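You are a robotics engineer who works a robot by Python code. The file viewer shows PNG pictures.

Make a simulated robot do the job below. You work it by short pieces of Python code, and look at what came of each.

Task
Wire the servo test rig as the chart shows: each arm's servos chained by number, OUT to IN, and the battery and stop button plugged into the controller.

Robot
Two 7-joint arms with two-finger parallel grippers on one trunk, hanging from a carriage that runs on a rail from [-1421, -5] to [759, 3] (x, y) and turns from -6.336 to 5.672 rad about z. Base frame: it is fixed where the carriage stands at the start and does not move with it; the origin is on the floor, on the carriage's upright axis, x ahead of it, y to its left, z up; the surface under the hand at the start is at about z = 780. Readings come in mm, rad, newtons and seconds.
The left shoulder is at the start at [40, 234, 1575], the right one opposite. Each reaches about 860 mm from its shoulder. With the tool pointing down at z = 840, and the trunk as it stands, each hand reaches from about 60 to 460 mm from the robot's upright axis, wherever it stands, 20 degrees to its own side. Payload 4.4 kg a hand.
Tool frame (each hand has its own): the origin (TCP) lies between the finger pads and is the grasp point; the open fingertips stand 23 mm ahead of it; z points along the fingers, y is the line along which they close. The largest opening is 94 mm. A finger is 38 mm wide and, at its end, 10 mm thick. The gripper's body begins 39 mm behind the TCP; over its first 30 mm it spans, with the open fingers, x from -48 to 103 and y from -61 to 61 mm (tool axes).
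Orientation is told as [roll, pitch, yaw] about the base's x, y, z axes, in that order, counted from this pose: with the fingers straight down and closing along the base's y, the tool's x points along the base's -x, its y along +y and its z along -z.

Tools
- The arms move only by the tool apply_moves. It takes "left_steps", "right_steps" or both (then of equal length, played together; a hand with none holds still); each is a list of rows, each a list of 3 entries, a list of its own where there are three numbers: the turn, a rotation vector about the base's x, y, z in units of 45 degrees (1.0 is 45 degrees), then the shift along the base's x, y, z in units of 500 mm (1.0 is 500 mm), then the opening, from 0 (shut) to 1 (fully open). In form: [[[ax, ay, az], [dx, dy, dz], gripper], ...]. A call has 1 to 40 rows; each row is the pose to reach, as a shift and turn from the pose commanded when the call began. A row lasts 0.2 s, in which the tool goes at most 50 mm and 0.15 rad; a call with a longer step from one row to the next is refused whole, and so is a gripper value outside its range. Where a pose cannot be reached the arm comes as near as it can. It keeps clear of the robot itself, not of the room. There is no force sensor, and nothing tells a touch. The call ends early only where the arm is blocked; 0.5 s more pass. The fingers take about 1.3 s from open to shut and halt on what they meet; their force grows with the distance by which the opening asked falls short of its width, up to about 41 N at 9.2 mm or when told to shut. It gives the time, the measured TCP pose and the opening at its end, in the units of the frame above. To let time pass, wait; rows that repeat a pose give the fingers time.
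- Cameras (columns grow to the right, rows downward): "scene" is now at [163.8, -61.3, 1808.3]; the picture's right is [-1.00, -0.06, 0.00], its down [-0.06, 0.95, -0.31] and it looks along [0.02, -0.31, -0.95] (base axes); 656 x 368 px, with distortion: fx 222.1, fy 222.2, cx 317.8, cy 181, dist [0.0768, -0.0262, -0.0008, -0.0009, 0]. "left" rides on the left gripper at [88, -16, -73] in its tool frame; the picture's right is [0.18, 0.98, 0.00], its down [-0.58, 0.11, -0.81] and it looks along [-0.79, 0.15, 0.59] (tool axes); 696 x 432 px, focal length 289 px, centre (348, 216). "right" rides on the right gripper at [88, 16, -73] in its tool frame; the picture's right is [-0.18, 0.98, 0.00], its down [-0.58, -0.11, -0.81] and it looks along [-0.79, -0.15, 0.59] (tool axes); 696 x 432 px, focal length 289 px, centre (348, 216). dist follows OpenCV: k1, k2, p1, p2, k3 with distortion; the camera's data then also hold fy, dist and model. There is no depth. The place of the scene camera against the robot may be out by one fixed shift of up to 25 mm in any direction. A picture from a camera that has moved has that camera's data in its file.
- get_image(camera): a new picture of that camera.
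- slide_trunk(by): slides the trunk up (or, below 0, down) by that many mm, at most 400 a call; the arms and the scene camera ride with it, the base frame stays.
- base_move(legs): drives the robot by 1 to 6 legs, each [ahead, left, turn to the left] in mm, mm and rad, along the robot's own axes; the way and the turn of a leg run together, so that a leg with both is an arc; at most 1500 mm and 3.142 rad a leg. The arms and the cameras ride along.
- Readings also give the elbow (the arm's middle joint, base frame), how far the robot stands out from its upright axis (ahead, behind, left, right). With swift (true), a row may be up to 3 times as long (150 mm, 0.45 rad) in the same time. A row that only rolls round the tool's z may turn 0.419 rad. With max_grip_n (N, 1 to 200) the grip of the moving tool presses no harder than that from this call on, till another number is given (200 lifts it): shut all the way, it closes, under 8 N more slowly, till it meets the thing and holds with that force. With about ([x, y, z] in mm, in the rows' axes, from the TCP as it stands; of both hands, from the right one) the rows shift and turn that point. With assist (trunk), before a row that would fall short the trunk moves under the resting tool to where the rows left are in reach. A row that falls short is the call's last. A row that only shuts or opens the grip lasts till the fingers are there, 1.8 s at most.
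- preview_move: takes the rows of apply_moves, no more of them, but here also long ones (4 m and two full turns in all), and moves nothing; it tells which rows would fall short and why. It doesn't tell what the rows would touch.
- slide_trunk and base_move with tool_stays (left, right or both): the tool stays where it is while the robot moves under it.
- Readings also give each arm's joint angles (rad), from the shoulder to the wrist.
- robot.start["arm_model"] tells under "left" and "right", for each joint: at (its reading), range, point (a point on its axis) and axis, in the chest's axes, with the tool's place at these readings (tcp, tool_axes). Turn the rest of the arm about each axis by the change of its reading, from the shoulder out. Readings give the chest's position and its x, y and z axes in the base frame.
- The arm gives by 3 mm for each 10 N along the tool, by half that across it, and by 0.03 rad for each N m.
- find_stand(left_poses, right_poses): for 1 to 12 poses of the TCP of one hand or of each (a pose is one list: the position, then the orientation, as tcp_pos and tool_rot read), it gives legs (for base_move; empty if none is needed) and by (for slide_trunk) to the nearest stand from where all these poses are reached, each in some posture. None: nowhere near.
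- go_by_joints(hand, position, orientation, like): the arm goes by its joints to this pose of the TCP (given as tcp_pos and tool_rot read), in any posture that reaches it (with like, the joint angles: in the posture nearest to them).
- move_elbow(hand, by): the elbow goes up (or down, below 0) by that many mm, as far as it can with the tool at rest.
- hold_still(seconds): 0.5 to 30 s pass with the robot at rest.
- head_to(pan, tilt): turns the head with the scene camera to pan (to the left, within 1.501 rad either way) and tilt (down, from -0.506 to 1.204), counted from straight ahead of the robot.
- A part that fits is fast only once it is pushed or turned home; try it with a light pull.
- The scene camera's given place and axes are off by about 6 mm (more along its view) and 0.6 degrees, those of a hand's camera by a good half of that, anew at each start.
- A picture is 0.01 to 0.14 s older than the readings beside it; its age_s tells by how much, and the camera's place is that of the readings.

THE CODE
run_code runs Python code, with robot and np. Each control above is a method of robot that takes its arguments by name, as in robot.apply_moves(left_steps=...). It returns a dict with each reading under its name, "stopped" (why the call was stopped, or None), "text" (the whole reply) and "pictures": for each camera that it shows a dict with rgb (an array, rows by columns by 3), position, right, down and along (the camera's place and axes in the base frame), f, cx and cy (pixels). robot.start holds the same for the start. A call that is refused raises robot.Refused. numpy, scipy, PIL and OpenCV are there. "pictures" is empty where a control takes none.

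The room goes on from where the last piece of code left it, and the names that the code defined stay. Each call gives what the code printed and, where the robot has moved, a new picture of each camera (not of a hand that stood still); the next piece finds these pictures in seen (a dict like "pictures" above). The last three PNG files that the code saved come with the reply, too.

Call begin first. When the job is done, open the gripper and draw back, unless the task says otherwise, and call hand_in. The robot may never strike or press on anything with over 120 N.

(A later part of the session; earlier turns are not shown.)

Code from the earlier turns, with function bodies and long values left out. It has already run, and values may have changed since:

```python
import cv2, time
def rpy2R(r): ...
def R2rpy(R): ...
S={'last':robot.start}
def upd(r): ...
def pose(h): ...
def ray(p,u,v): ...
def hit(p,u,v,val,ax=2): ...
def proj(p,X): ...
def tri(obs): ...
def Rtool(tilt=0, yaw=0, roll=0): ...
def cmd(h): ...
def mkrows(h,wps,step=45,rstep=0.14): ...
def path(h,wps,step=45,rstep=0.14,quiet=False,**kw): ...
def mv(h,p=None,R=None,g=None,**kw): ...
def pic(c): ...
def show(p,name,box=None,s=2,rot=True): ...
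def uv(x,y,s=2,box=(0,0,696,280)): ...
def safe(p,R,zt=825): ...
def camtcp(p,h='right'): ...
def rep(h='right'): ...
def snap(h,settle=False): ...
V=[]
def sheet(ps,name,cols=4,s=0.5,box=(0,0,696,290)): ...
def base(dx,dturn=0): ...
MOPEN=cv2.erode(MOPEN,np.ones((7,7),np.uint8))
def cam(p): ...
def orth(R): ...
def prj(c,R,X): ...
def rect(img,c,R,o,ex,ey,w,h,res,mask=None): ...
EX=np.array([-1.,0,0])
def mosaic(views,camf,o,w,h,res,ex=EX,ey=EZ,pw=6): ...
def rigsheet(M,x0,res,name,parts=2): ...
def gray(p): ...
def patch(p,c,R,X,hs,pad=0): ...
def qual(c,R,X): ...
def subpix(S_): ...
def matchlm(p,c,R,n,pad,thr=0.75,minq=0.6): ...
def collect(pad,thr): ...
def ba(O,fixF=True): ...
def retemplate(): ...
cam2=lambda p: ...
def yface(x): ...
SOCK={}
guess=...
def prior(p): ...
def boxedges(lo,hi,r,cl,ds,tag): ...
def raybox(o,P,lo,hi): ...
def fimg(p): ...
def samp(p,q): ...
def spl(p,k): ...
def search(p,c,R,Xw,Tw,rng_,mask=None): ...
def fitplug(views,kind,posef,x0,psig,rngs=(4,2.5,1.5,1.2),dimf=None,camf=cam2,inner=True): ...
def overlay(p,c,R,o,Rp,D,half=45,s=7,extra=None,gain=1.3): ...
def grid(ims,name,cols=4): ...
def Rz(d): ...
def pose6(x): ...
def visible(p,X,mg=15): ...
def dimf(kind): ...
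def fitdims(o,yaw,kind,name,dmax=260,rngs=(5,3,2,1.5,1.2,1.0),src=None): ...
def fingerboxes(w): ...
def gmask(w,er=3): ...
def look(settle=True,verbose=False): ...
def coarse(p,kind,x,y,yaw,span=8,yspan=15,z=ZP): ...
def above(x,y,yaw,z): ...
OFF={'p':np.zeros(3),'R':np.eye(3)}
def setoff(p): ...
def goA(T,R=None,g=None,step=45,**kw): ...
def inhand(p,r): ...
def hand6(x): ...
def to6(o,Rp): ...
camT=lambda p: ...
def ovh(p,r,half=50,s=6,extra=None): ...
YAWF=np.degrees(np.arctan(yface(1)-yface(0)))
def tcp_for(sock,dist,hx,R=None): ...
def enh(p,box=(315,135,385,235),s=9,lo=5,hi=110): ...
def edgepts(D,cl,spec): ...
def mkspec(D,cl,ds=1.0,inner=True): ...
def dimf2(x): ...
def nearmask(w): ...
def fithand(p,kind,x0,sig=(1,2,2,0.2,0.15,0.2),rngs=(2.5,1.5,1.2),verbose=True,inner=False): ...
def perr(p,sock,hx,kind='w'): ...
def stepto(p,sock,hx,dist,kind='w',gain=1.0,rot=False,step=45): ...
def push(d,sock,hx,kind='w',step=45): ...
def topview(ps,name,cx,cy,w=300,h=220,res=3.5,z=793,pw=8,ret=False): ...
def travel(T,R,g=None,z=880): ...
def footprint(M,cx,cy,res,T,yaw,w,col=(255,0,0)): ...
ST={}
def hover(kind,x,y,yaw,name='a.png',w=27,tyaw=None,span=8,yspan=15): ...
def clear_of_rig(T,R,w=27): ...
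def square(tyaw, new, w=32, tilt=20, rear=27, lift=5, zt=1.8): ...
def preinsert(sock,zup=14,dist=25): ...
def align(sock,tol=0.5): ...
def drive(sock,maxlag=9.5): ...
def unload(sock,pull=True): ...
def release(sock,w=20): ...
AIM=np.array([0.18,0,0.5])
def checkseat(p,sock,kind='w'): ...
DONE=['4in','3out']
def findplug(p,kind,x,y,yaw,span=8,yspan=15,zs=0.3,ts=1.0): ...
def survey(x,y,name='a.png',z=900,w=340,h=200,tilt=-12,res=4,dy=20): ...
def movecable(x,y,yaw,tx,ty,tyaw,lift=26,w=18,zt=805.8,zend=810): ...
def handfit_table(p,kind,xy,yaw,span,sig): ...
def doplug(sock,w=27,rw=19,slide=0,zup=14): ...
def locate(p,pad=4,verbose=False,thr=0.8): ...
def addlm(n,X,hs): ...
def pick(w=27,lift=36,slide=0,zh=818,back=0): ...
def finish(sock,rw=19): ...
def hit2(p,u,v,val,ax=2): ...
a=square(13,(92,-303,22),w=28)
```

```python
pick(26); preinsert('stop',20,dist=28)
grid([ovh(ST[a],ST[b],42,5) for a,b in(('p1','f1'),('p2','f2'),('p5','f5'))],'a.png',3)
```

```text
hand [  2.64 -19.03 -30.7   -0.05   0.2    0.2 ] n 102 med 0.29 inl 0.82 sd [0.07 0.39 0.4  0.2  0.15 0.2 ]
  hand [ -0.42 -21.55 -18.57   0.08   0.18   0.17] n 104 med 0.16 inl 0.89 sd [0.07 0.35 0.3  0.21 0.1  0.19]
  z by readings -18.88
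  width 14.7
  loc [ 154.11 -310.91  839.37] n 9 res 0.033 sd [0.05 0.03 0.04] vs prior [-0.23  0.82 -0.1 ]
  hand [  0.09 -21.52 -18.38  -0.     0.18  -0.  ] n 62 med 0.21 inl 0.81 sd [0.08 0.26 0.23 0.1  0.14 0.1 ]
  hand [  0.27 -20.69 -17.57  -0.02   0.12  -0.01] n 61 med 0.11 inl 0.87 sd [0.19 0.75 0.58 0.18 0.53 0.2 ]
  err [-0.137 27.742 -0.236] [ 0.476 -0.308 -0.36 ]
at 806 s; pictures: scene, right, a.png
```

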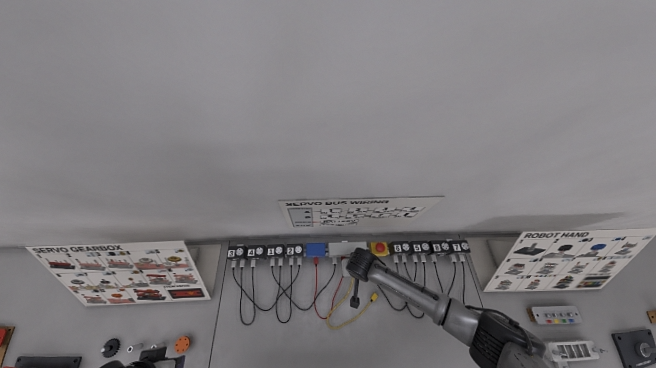

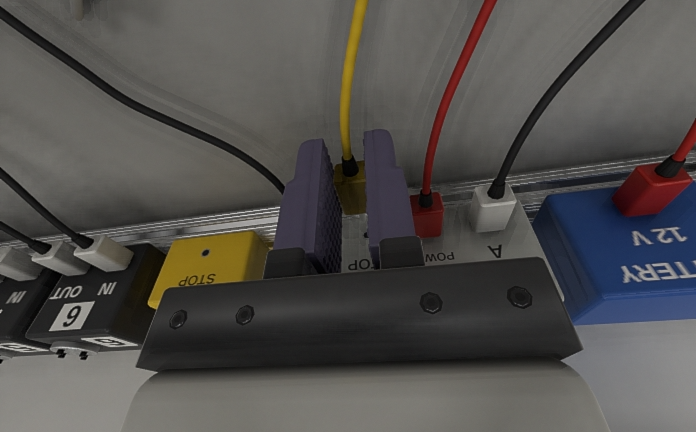

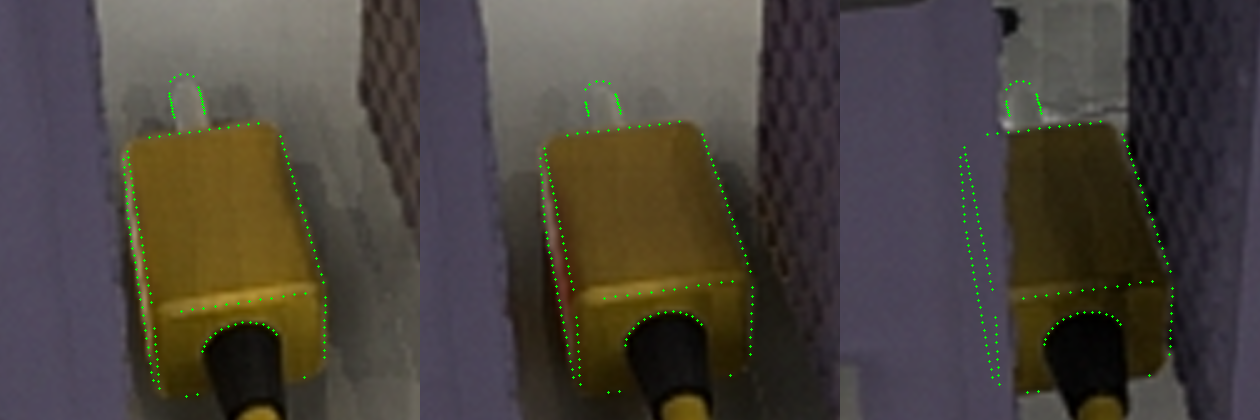

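```python
ST['hx'][0]=0.15
if finish('stop',19.5):
    pa=survey(95,-220,z=925,dy=-15,w=300,h=170)
```

```text
align [[0.8, 24.6, 0.6], [0.6, 21.1, 1.3], [0.5, 17.5, 0.8]] n 10
    ([-0.03, 12.84, 1.03], [-0.3, 1.0, 0.4])
    ([0.01, 10.78, 0.62], [-0.3, 2.0, 0.0])
    ([0.02, 8.42, 0.58], [-0.3, 2.6, 0.0])
    ([0.02, 6.41, 0.62], [-0.3, 3.6, 0.1])
    ([0.02, 5.37, 0.6], [-0.3, 5.5, 0.1])
    ([0.03, 2.18, 0.54], [-0.3, 5.3, 0.1])
    ([0.01, 0.36, 0.51], [-0.3, 6.4, 0.1])
    ([0.02, 0.37, 0.52], [-0.5, 7.4, 0.1])
  home
  pull [0.01 0.33 0.59] lag [-0.1 -2.3 -0.3]
  seat stop [0.05 0.17 0.  ] [ 0.7  0.1 -0.4] n 97 inl 0.84
at 825 s; pictures: scene, right, a.png
```

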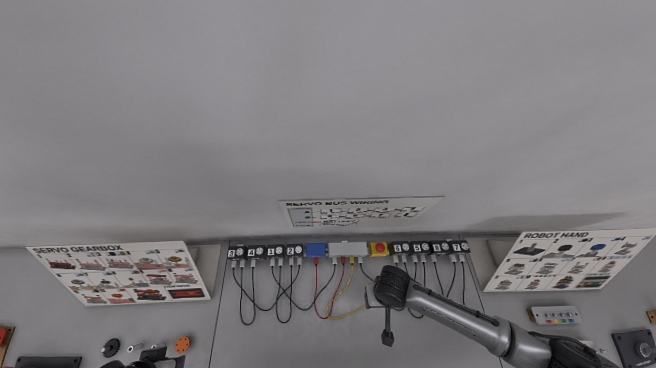

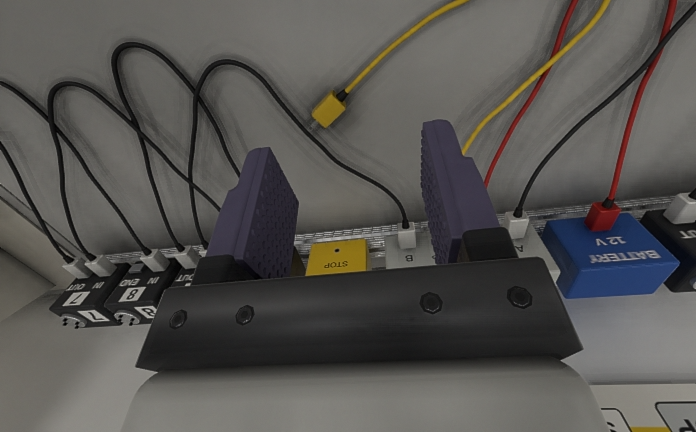

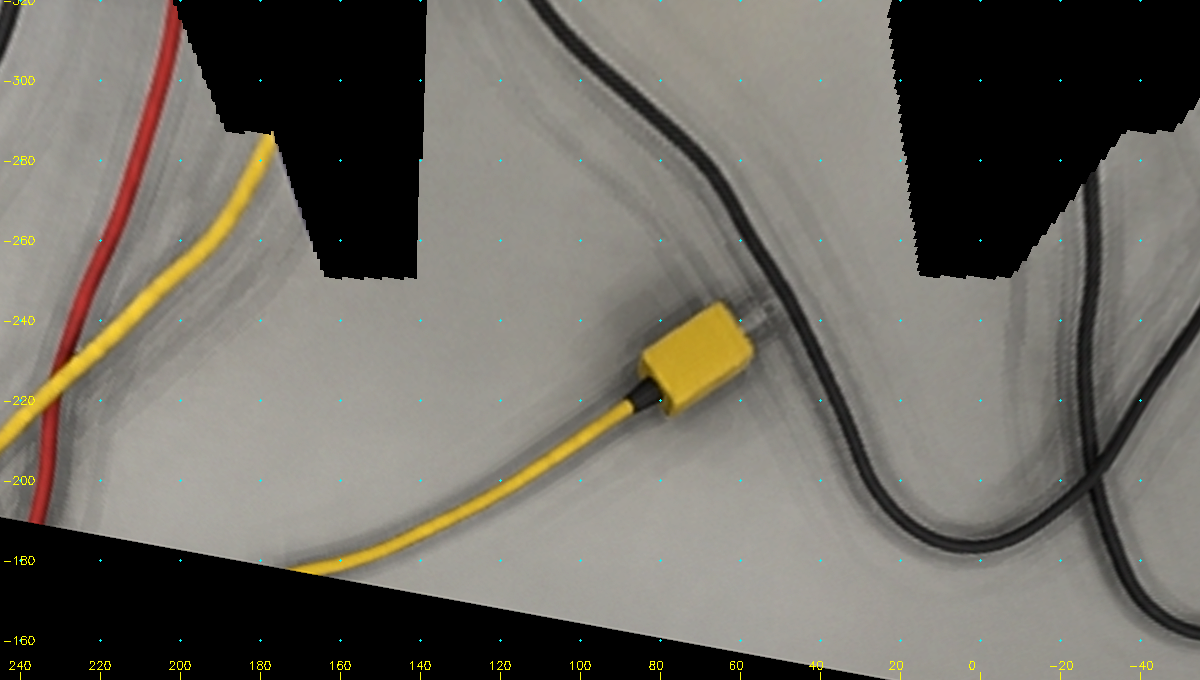

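```python
# height of the red cap from the calibration views: silhouette check
def redmask(p):
    a=p['rgb'].astype(int); return ((a[...,0]>a[...,1]*2.0)&(a[...,0]>45)).astype(np.uint8)
gx,gy,gz=np.meshgrid(np.arange(30,76,1.),np.arange(-410,-360,1.),np.arange(856,890,1.),indexing='ij'); Xg=np.stack([gx,gy,gz],-1).reshape(-1,3); bad=np.zeros(len(Xg));cnt=np.zeros(len(Xg))
for p in V:
    q=prj(p['c'],p['R'],Xg).round().astype(int); ok=(q[:,0]>=0)&(q[:,0]<696)&(q[:,1]>=0)&(q[:,1]<432); u=q[:,0].clip(0,695);v=q[:,1].clip(0,431); ok&=MOPEN[v,u]>0
    cnt+=ok; bad+=ok&(cv2.dilate(redmask(p),np.ones((3,3),np.uint8))[v,u]==0)
H_=Xg[(bad==0)&(cnt>8)]; print('cap hull',H_.min(0),H_.max(0))
r=hover('y',61,-238,-55,'b.png',w=26,tyaw=-55)
if r['inl']>0.75:
    pick(26,back=14); preinsert('btn',45,dist=28)
```

```text
cap hull [  36. -410.  856.] [  69. -361.  874.]
  loc [  75.96 -229.62  876.09] n 3 res 0.023 sd [0.09 0.12 0.12] vs prior [-0.06 -0.46  0.34]
  plug [  61.04 -237.38  787.24  -55.25   -0.53   -0.25] n 124 med 0.18 inl 0.81 score 15.2
  clear 78.8
  hand [  2.84 -21.   -30.35   0.24  -0.02  -0.41] n 95 med 0.22 inl 0.92 sd [0.09 0.37 0.37 0.26 0.15 0.2 ]
  hand [ -0.73 -23.14 -18.96  -0.14  -0.03  -0.39] n 99 med 0.2 inl 0.83 sd [0.08 0.36 0.32 0.29 0.1  0.19]
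  z by readings -19.05
  width 14.7
  loc [  52.64 -309.68  839.33] n 14 res 0.028 sd [0.04 0.02 0.04] vs prior [-0.84  0.26  0.09]
  hand [  0.08 -23.11 -18.71   0.    -0.04  -0.  ] n 63 med 0.19 inl 0.81 sd [0.08 0.27 0.23 0.1  0.14 0.1 ]
  hand [  0.31 -22.08 -17.8   -0.03  -0.11  -0.01] n 63 med 0.15 inl 0.76 sd [0.18 0.73 0.55 0.18 0.51 0.2 ]
  err [ 0.425 27.67  -0.33 ] [-0.073  0.008 -0.119]
at 839 s; pictures: scene, right, b.png
```

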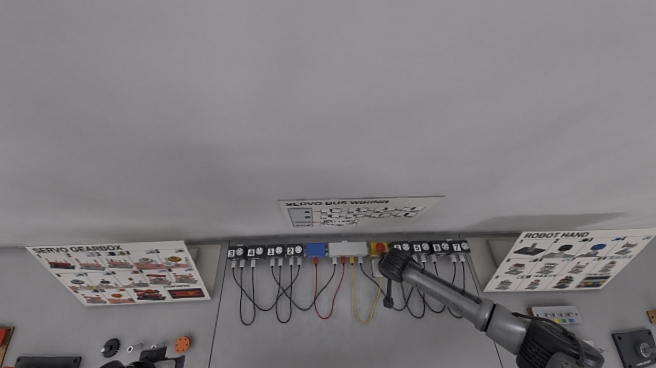

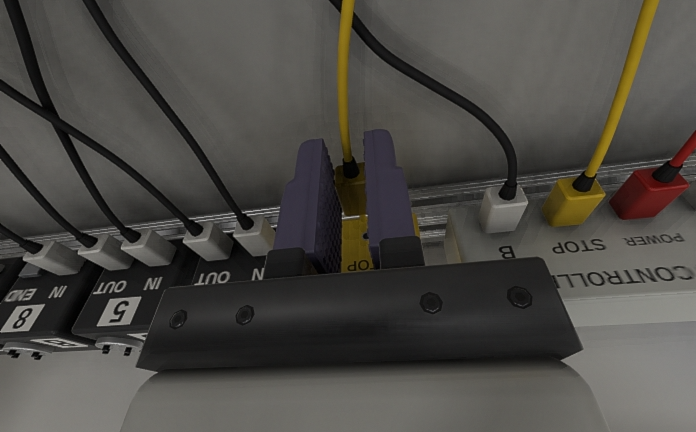

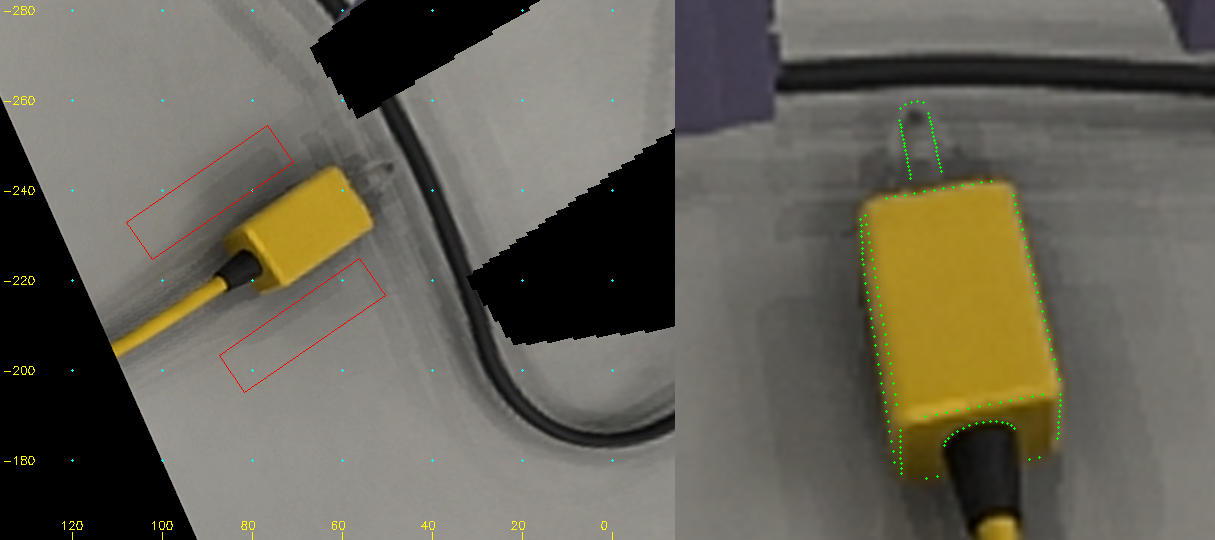

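```python
ST['hx'][0]=0.15
print(finish('btn',21), DONE, len(DONE))
```

```text
align [[-0.5, 25.7, 0.7], [0.2, 19.7, 0.4], [0.2, 17.8, 0.3]] n 16
    ([0.15, 11.72, 0.99], [0.0, -0.1, 0.6])
    ([0.15, 9.89, 0.92], [-0.3, 1.0, 0.6])
    ([0.11, 6.8, 0.96], [-0.4, 1.0, 0.6])
    ([0.11, 5.51, 0.94], [-0.4, 2.6, 0.7])
    ([0.13, 4.79, 0.91], [-0.3, 4.8, 0.8])
    ([0.14, 0.55, 0.88], [-0.3, 3.7, 0.6])
    ([0.13, 0.38, 0.86], [-0.3, 6.5, 0.7])
    ([0.13, 0.37, 0.85], [-0.3, 7.5, 0.7])
  home
  pull [0.13 0.42 0.94] lag [-0.  -2.3 -0.1]
  seat btn [ 0.07  0.34 -0.  ] [0.9 0.3 0.8] n 100 inl 0.72
True ['4in', '3out', '1out', '2in', '3in', '2out', '1in', 'bat', 'pow', 'A', '8in', '7out', '7in', '5out', '6in', '5in', '6out', 'B', 'stop', 'btn'] 20
at 857 s; pictures: scene, right
```

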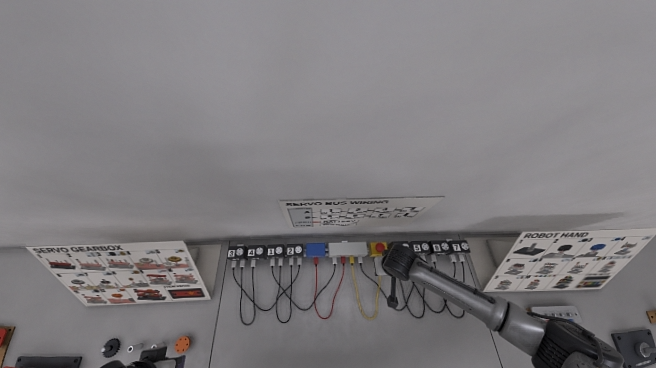

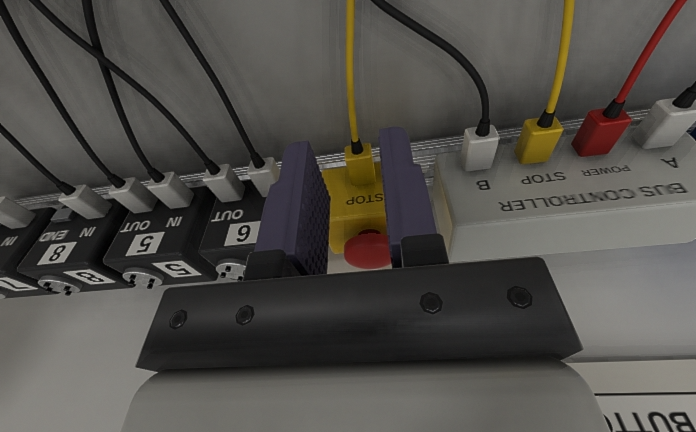

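```python
FV=[];FV2=[]
def sweep(xs):
    for x in xs:
        mv('right',[x,-295,905],Rtool(-12,0),1,quiet=True); FV.append(look())
    for x in xs[::-1]:
        mv('right',[x,-225,985],Rtool(-22,0),1,quiet=True); FV2.append(look())
mv('right',[50,-270,920],Rtool(0,0),1,quiet=True)
base(-190); sweep([-190,-140,-80,-20,40])
base(300); sweep([100,160,220,280])
base(240); sweep([340,400,460,520,570])
KIND=lambda s:'r' if s in('bat','pow') else 'y' if s in('stop','btn') else 'w'
tiles=[]
for s in guess:
    vs=[p for p in FV if visible(p,SOCK[s]+[0,12,0],12) and abs(p['c'][0]-SOCK[s][0])<130]
    r=fitplug(vs,KIND(s),pose6,[*(SOCK[s]+AIM),YAWF,0,0],[1,3,0.3,2,1,2],rngs=(3,2,1.2),inner=False)
    print(s,len(vs),(r['x'][:3]-SOCK[s]-AIM).round(2),r['x'][3:].round(1),round(r['inl'],2))
    p=min(vs,key=lambda p:abs(p['c'][0]-SOCK[s][0]-20))
    m=prj(p['c'],p['R'],SOCK[s]+[0,8,6]); A=np.array([[-4,0,4*(m[0]+34)],[0,-4,4*(m[1]+34)]],float)
    im=cv2.warpAffine(np.clip(p['rgb']*1.5,0,255).astype(np.uint8),A,(272,272),flags=cv2.INTER_CUBIC); cv2.putText(im,s,(4,264),0,0.7,(0,255,0),2); tiles.append(im)
grid(tiles,'a.png',5)
M=mosaic(FV2,cam2,[175,-260,800],2760,780,3,ex=EX,ey=np.array([0,1.,0]),pw=16); rigsheet(np.clip(M*1.4,0,255).astype(np.uint8),175,3,'b.png')
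```

```text
base [107.5, -1.8, -1.584] [-134.7, -269.7, 917.2] [437.8, -104.8, 1056.4] 859.6
base [397.2, -2.8, -1.575] [104.1, -226.9, 985.4] [727.0, -100.7, 1056.5] 875.9
base [635.5, -0.2, -1.576] [338.2, -225.7, 987.4] [965.8, -100.9, 1056.9] 889.9
3in 2 [-0.07 -0.35 -0.18] [ 0.1 -0.7  0.8] 0.97
3out 2 [-0.09 -0.21 -0.07] [ 0.2 -0.8 -0.8] 0.98
4in 2 [ 0.03 -0.17  0.  ] [ 0.2 -0.9 -0.7] 0.95
1in 2 [-0.37 -0.18 -0.04] [ 0.3 -0.5 -1. ] 0.91
1out 3 [-0.02 -0.3  -0.12] [ 0.7 -0.8 -0.8] 0.93
2in 2 [-0.38 -0.18 -0.05] [-0.  -0.6 -0.2] 0.93
2out 3 [ 0.05 -0.36 -0.12] [ 0.3 -0.6 -1. ] 0.9
bat 2 [-0.05 -0.2  -0.2 ] [ 0.6 -0.8  0.5] 0.94
A 2 [ 0.13  0.04 -0.05] [0.1 0.1 0.3] 0.83
pow 3 [-0.11 -0.34 -0.33] [ 0.3 -0.3 -0.5] 0.88
stop 2 [-0.13  0.07 -0.08] [ 0.1 -0.1  0.2] 0.75
B 3 [ 0.01 -0.23 -0.35] [ 0.5 -0.3 -0.7] 0.8
btn 3 [-0.14 -0.12 -0.3 ] [ 0.6 -0.1 -1.1] 0.86
6in 2 [ 0.18 -0.28 -0.08] [ 0.7 -0.9 -0.9] 0.91
6out 2 [-0.25 -0.27 -0.  ] [ 0.3 -0.5 -0.5] 0.98
5in 2 [-0.29 -0.2  -0.01] [ 0.3 -0.8 -1. ] 0.93
5out 2 [ 0.01 -0.13 -0.  ] [ 0.2 -0.7  0.2] 0.93
8in 2 [ 0.03 -0.11  0.05] [ 0.1 -0.8 -0.1] 0.89
7in 1 [-0.19 -0.04  0.08] [ 0.6 -0.5 -0.5] 0.91
7out 1 [ 0.23 -0.08  0.08] [ 0.5 -0.5 -0.5] 0.96
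at 903 s; pictures: scene, right, left, a.png, b.png
```

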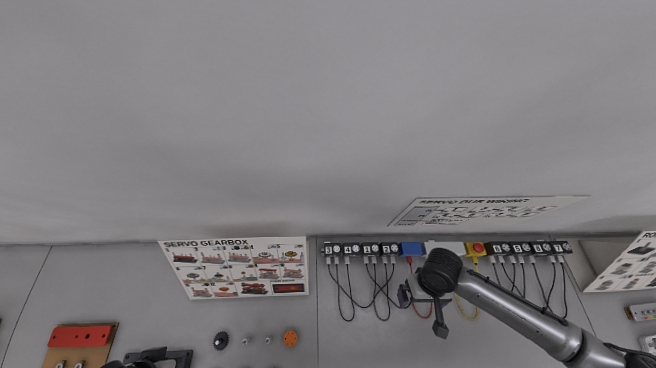

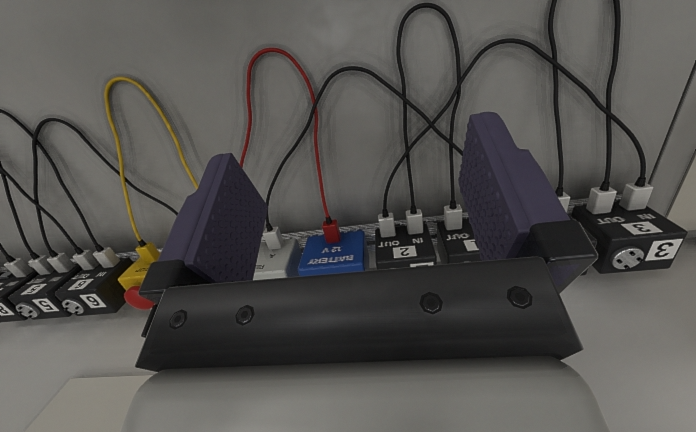

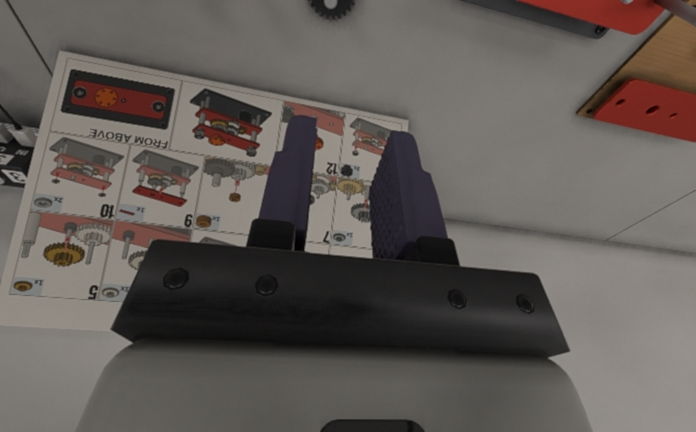

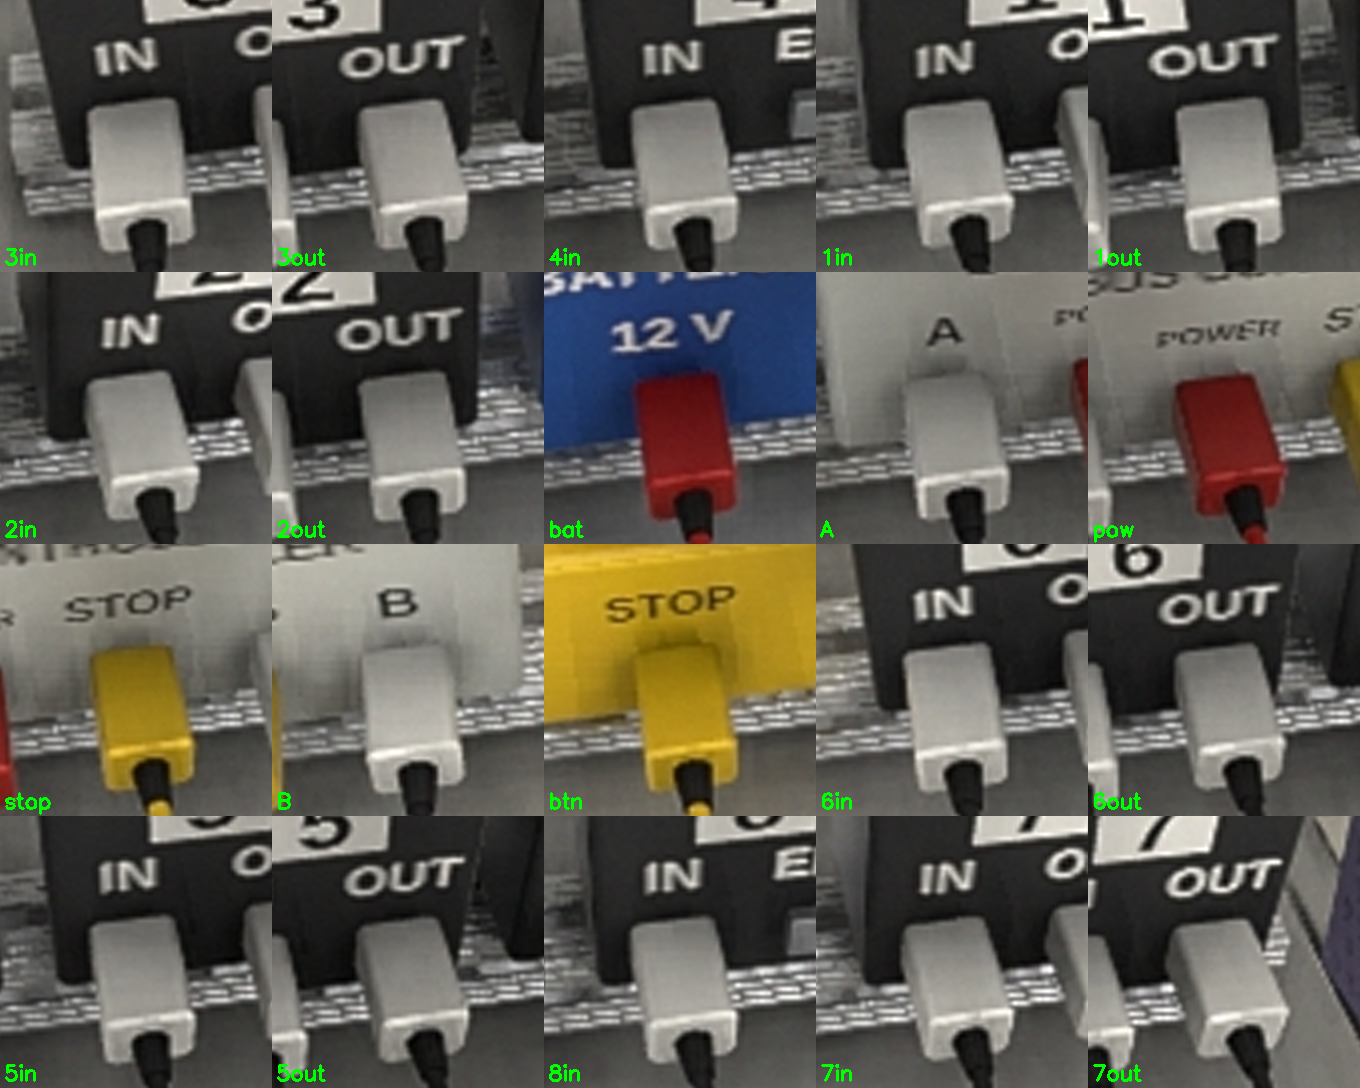

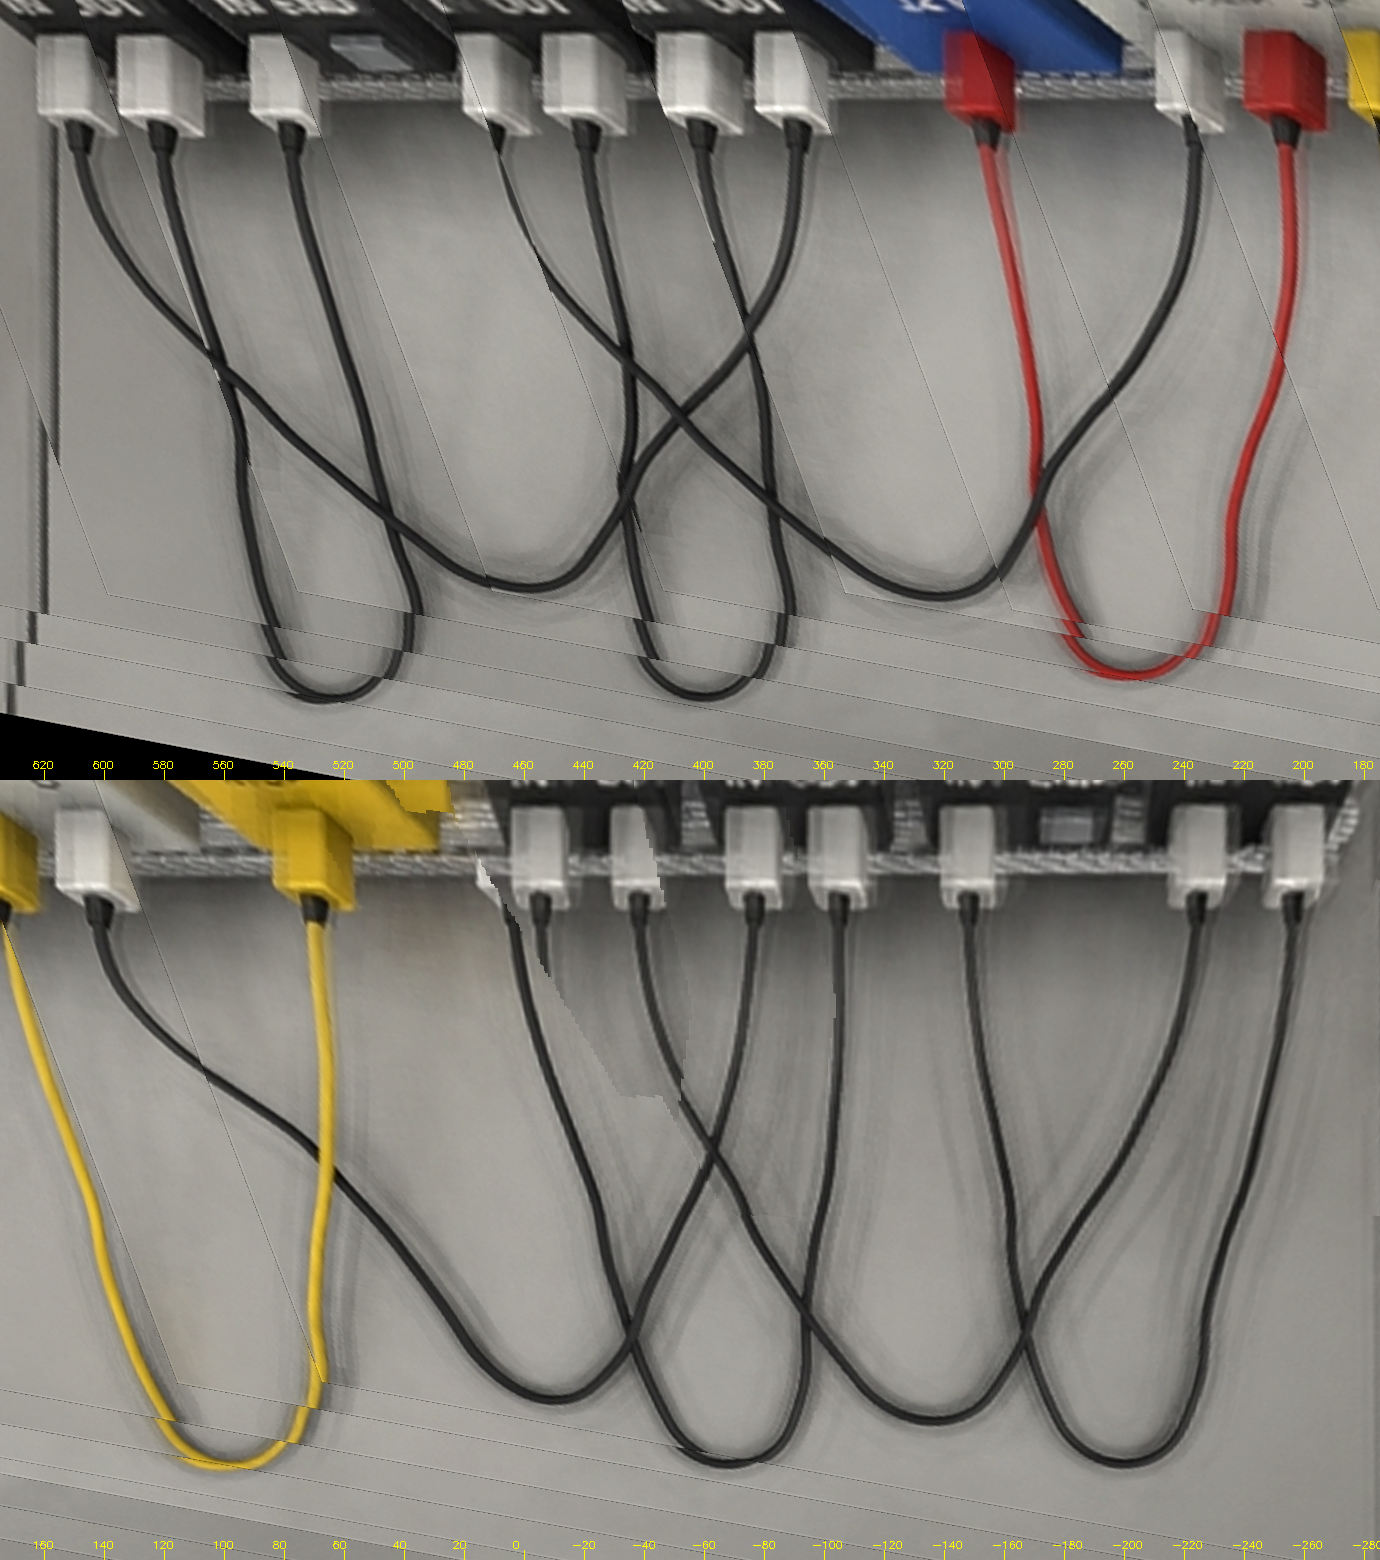

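```python
def hull(vs):
    bad=np.zeros(len(Xg));cnt=np.zeros(len(Xg))
    for p in vs:
        q=prj(p['c'],p['R'],Xg).round().astype(int); ok=(q[:,0]>=0)&(q[:,0]<696)&(q[:,1]>=0)&(q[:,1]<432); u=q[:,0].clip(0,695);v=q[:,1].clip(0,431); ok&=MOPEN[v,u]>0
        cnt+=ok; bad+=ok&(redmask(p)[v,u]==0)
    return Xg[(bad==0)&(cnt>8)]
H0=hull(V); ims=[]
for p in FV[3:7]:
    m=np.zeros((432,696),np.uint8); q=prj(p['c'],p['R'],H0); c=q.mean(0)
    if not(0<c[0]<696): continue
    A=np.array([[-4,0,4*(c[0]+40)],[0,-4,4*(c[1]+40)]],float); im=cv2.warpAffine(np.clip(p['rgb']*1.4,0,255).astype(np.uint8),A,(320,320),flags=cv2.INTER_CUBIC)
    cv2.polylines(im,[cv2.convexHull((q@A[:,:2].T+A[:,2]).round().astype(np.int32))],True,(0,255,0),1); ims.append(im)
grid(ims,'a.png')
mv('left',None,None,1)
base(-280)
mv('right',[200,-170,1060],Rtool(25),1)
show(pic('right'),'b.png',(0,0,696,290),2)
mv('right',[60,-150,1020],Rtool(0),1)
print(S['last']['text'])
```

```text
left t 904.6 at [ 967.  -100.  1056.9] err [-0.1 -0.1  0. ] rerr [0. 0. 0.] w 94.2
base [354.4, 0.1, -1.577] [61.7, -224.0, 985.8] [686.4, -100.0, 1056.9] 906.9
right t 908.5 at [ 199.6 -173.8 1061.5] err [-0.4 -3.8  1.5] rerr [ 0.   0.2 -0. ] w 93.8
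right t 910.4 at [  57.6 -153.1 1020.2] err [-2.4 -3.1  0.2] rerr [-0.2 -0.1  0.1] w 93.8
t: 910.4
left_tcp_pos: [686.0, -100.1, 1057.0]
left_tool_rot: [0.0, 0.0, -1.53]
left_grip_width: 94.2
left_joint angles: [-0.993, 0.761, 0.031, 2.505, 0.421, -1.396, 0.623]
left_elbow: [849.4, 170.3, 1305.5]
right_tcp_pos: [57.6, -153.1, 1020.2]
right_tool_rot: [0.001, -0.003, -1.569]
right_grip_width: 93.8
right_joint angles: [-0.152, 1.182, -0.97, 2.372, 0.422, -1.248, 1.19]
right_elbow: [-214.5, -31.2, 1310.2]
right joints allow a turn about the tool's z of: [3.316, -4.538]
trunk travel left (down, up): [-615.0, 155.0]
robot x, y, heading: [353.9, 0.1, -1.577]
stands out: [271.0, 251.0, 576.0, 646.0]
chest position: [356.4, 1.0, 1477.2]
chest axes: [[-0.003, -1.0, 0.0], [1.0, -0.003, 0.0], [0.0, 0.0, 1.0]]
head pan, tilt: [0.0, 1.101]
at 910 s; pictures: scene, right, left, a.png, b.png
```

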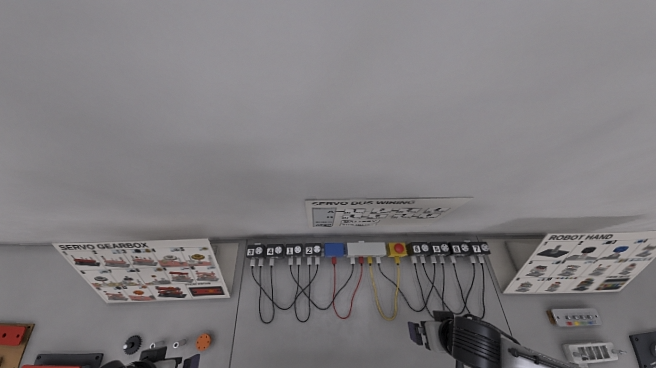

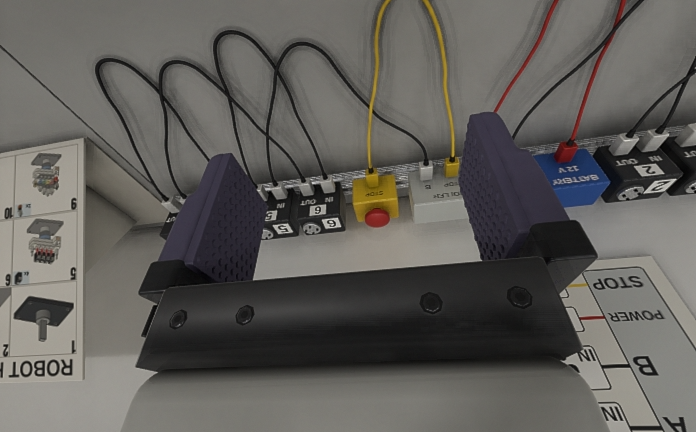

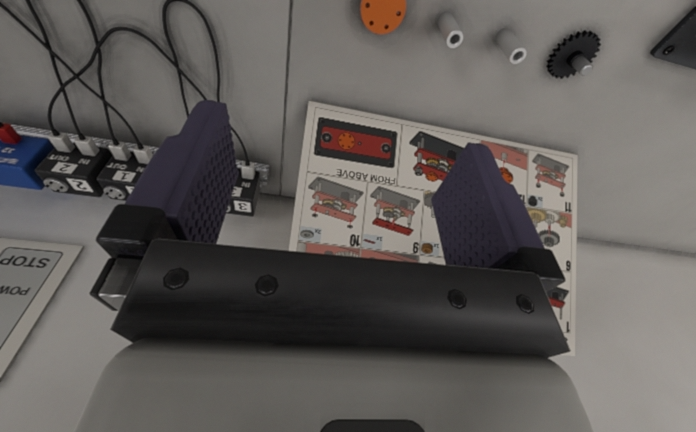

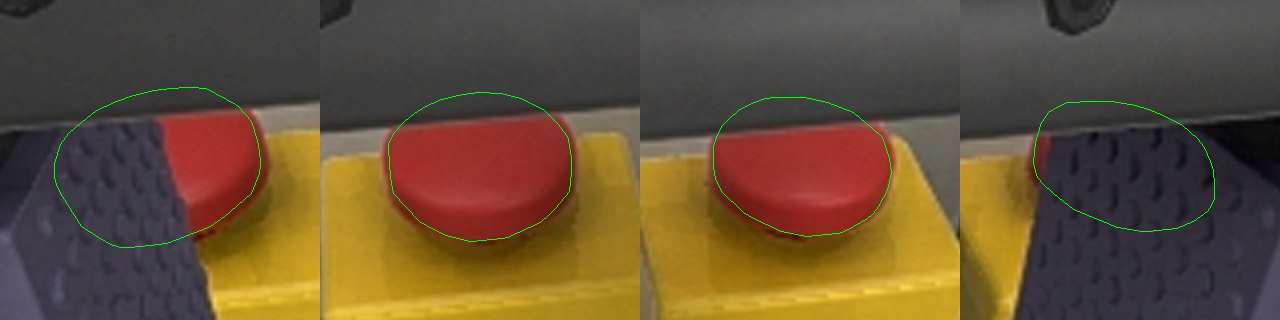

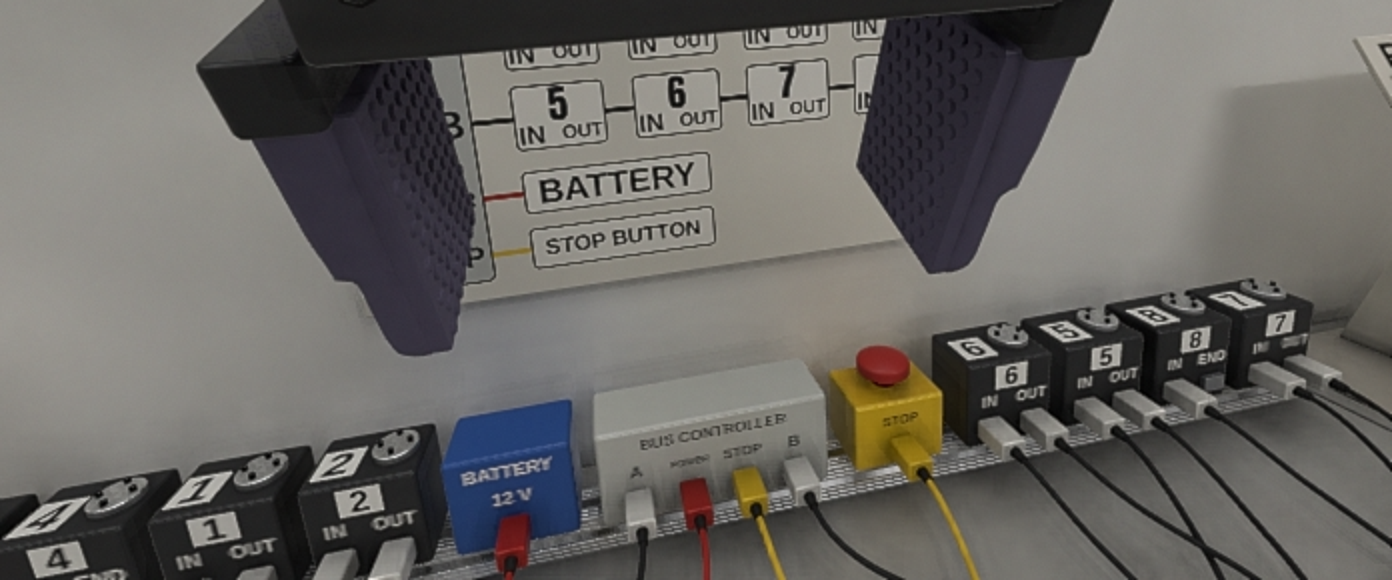

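Request:
hand_in()

```text
Handed in.
```

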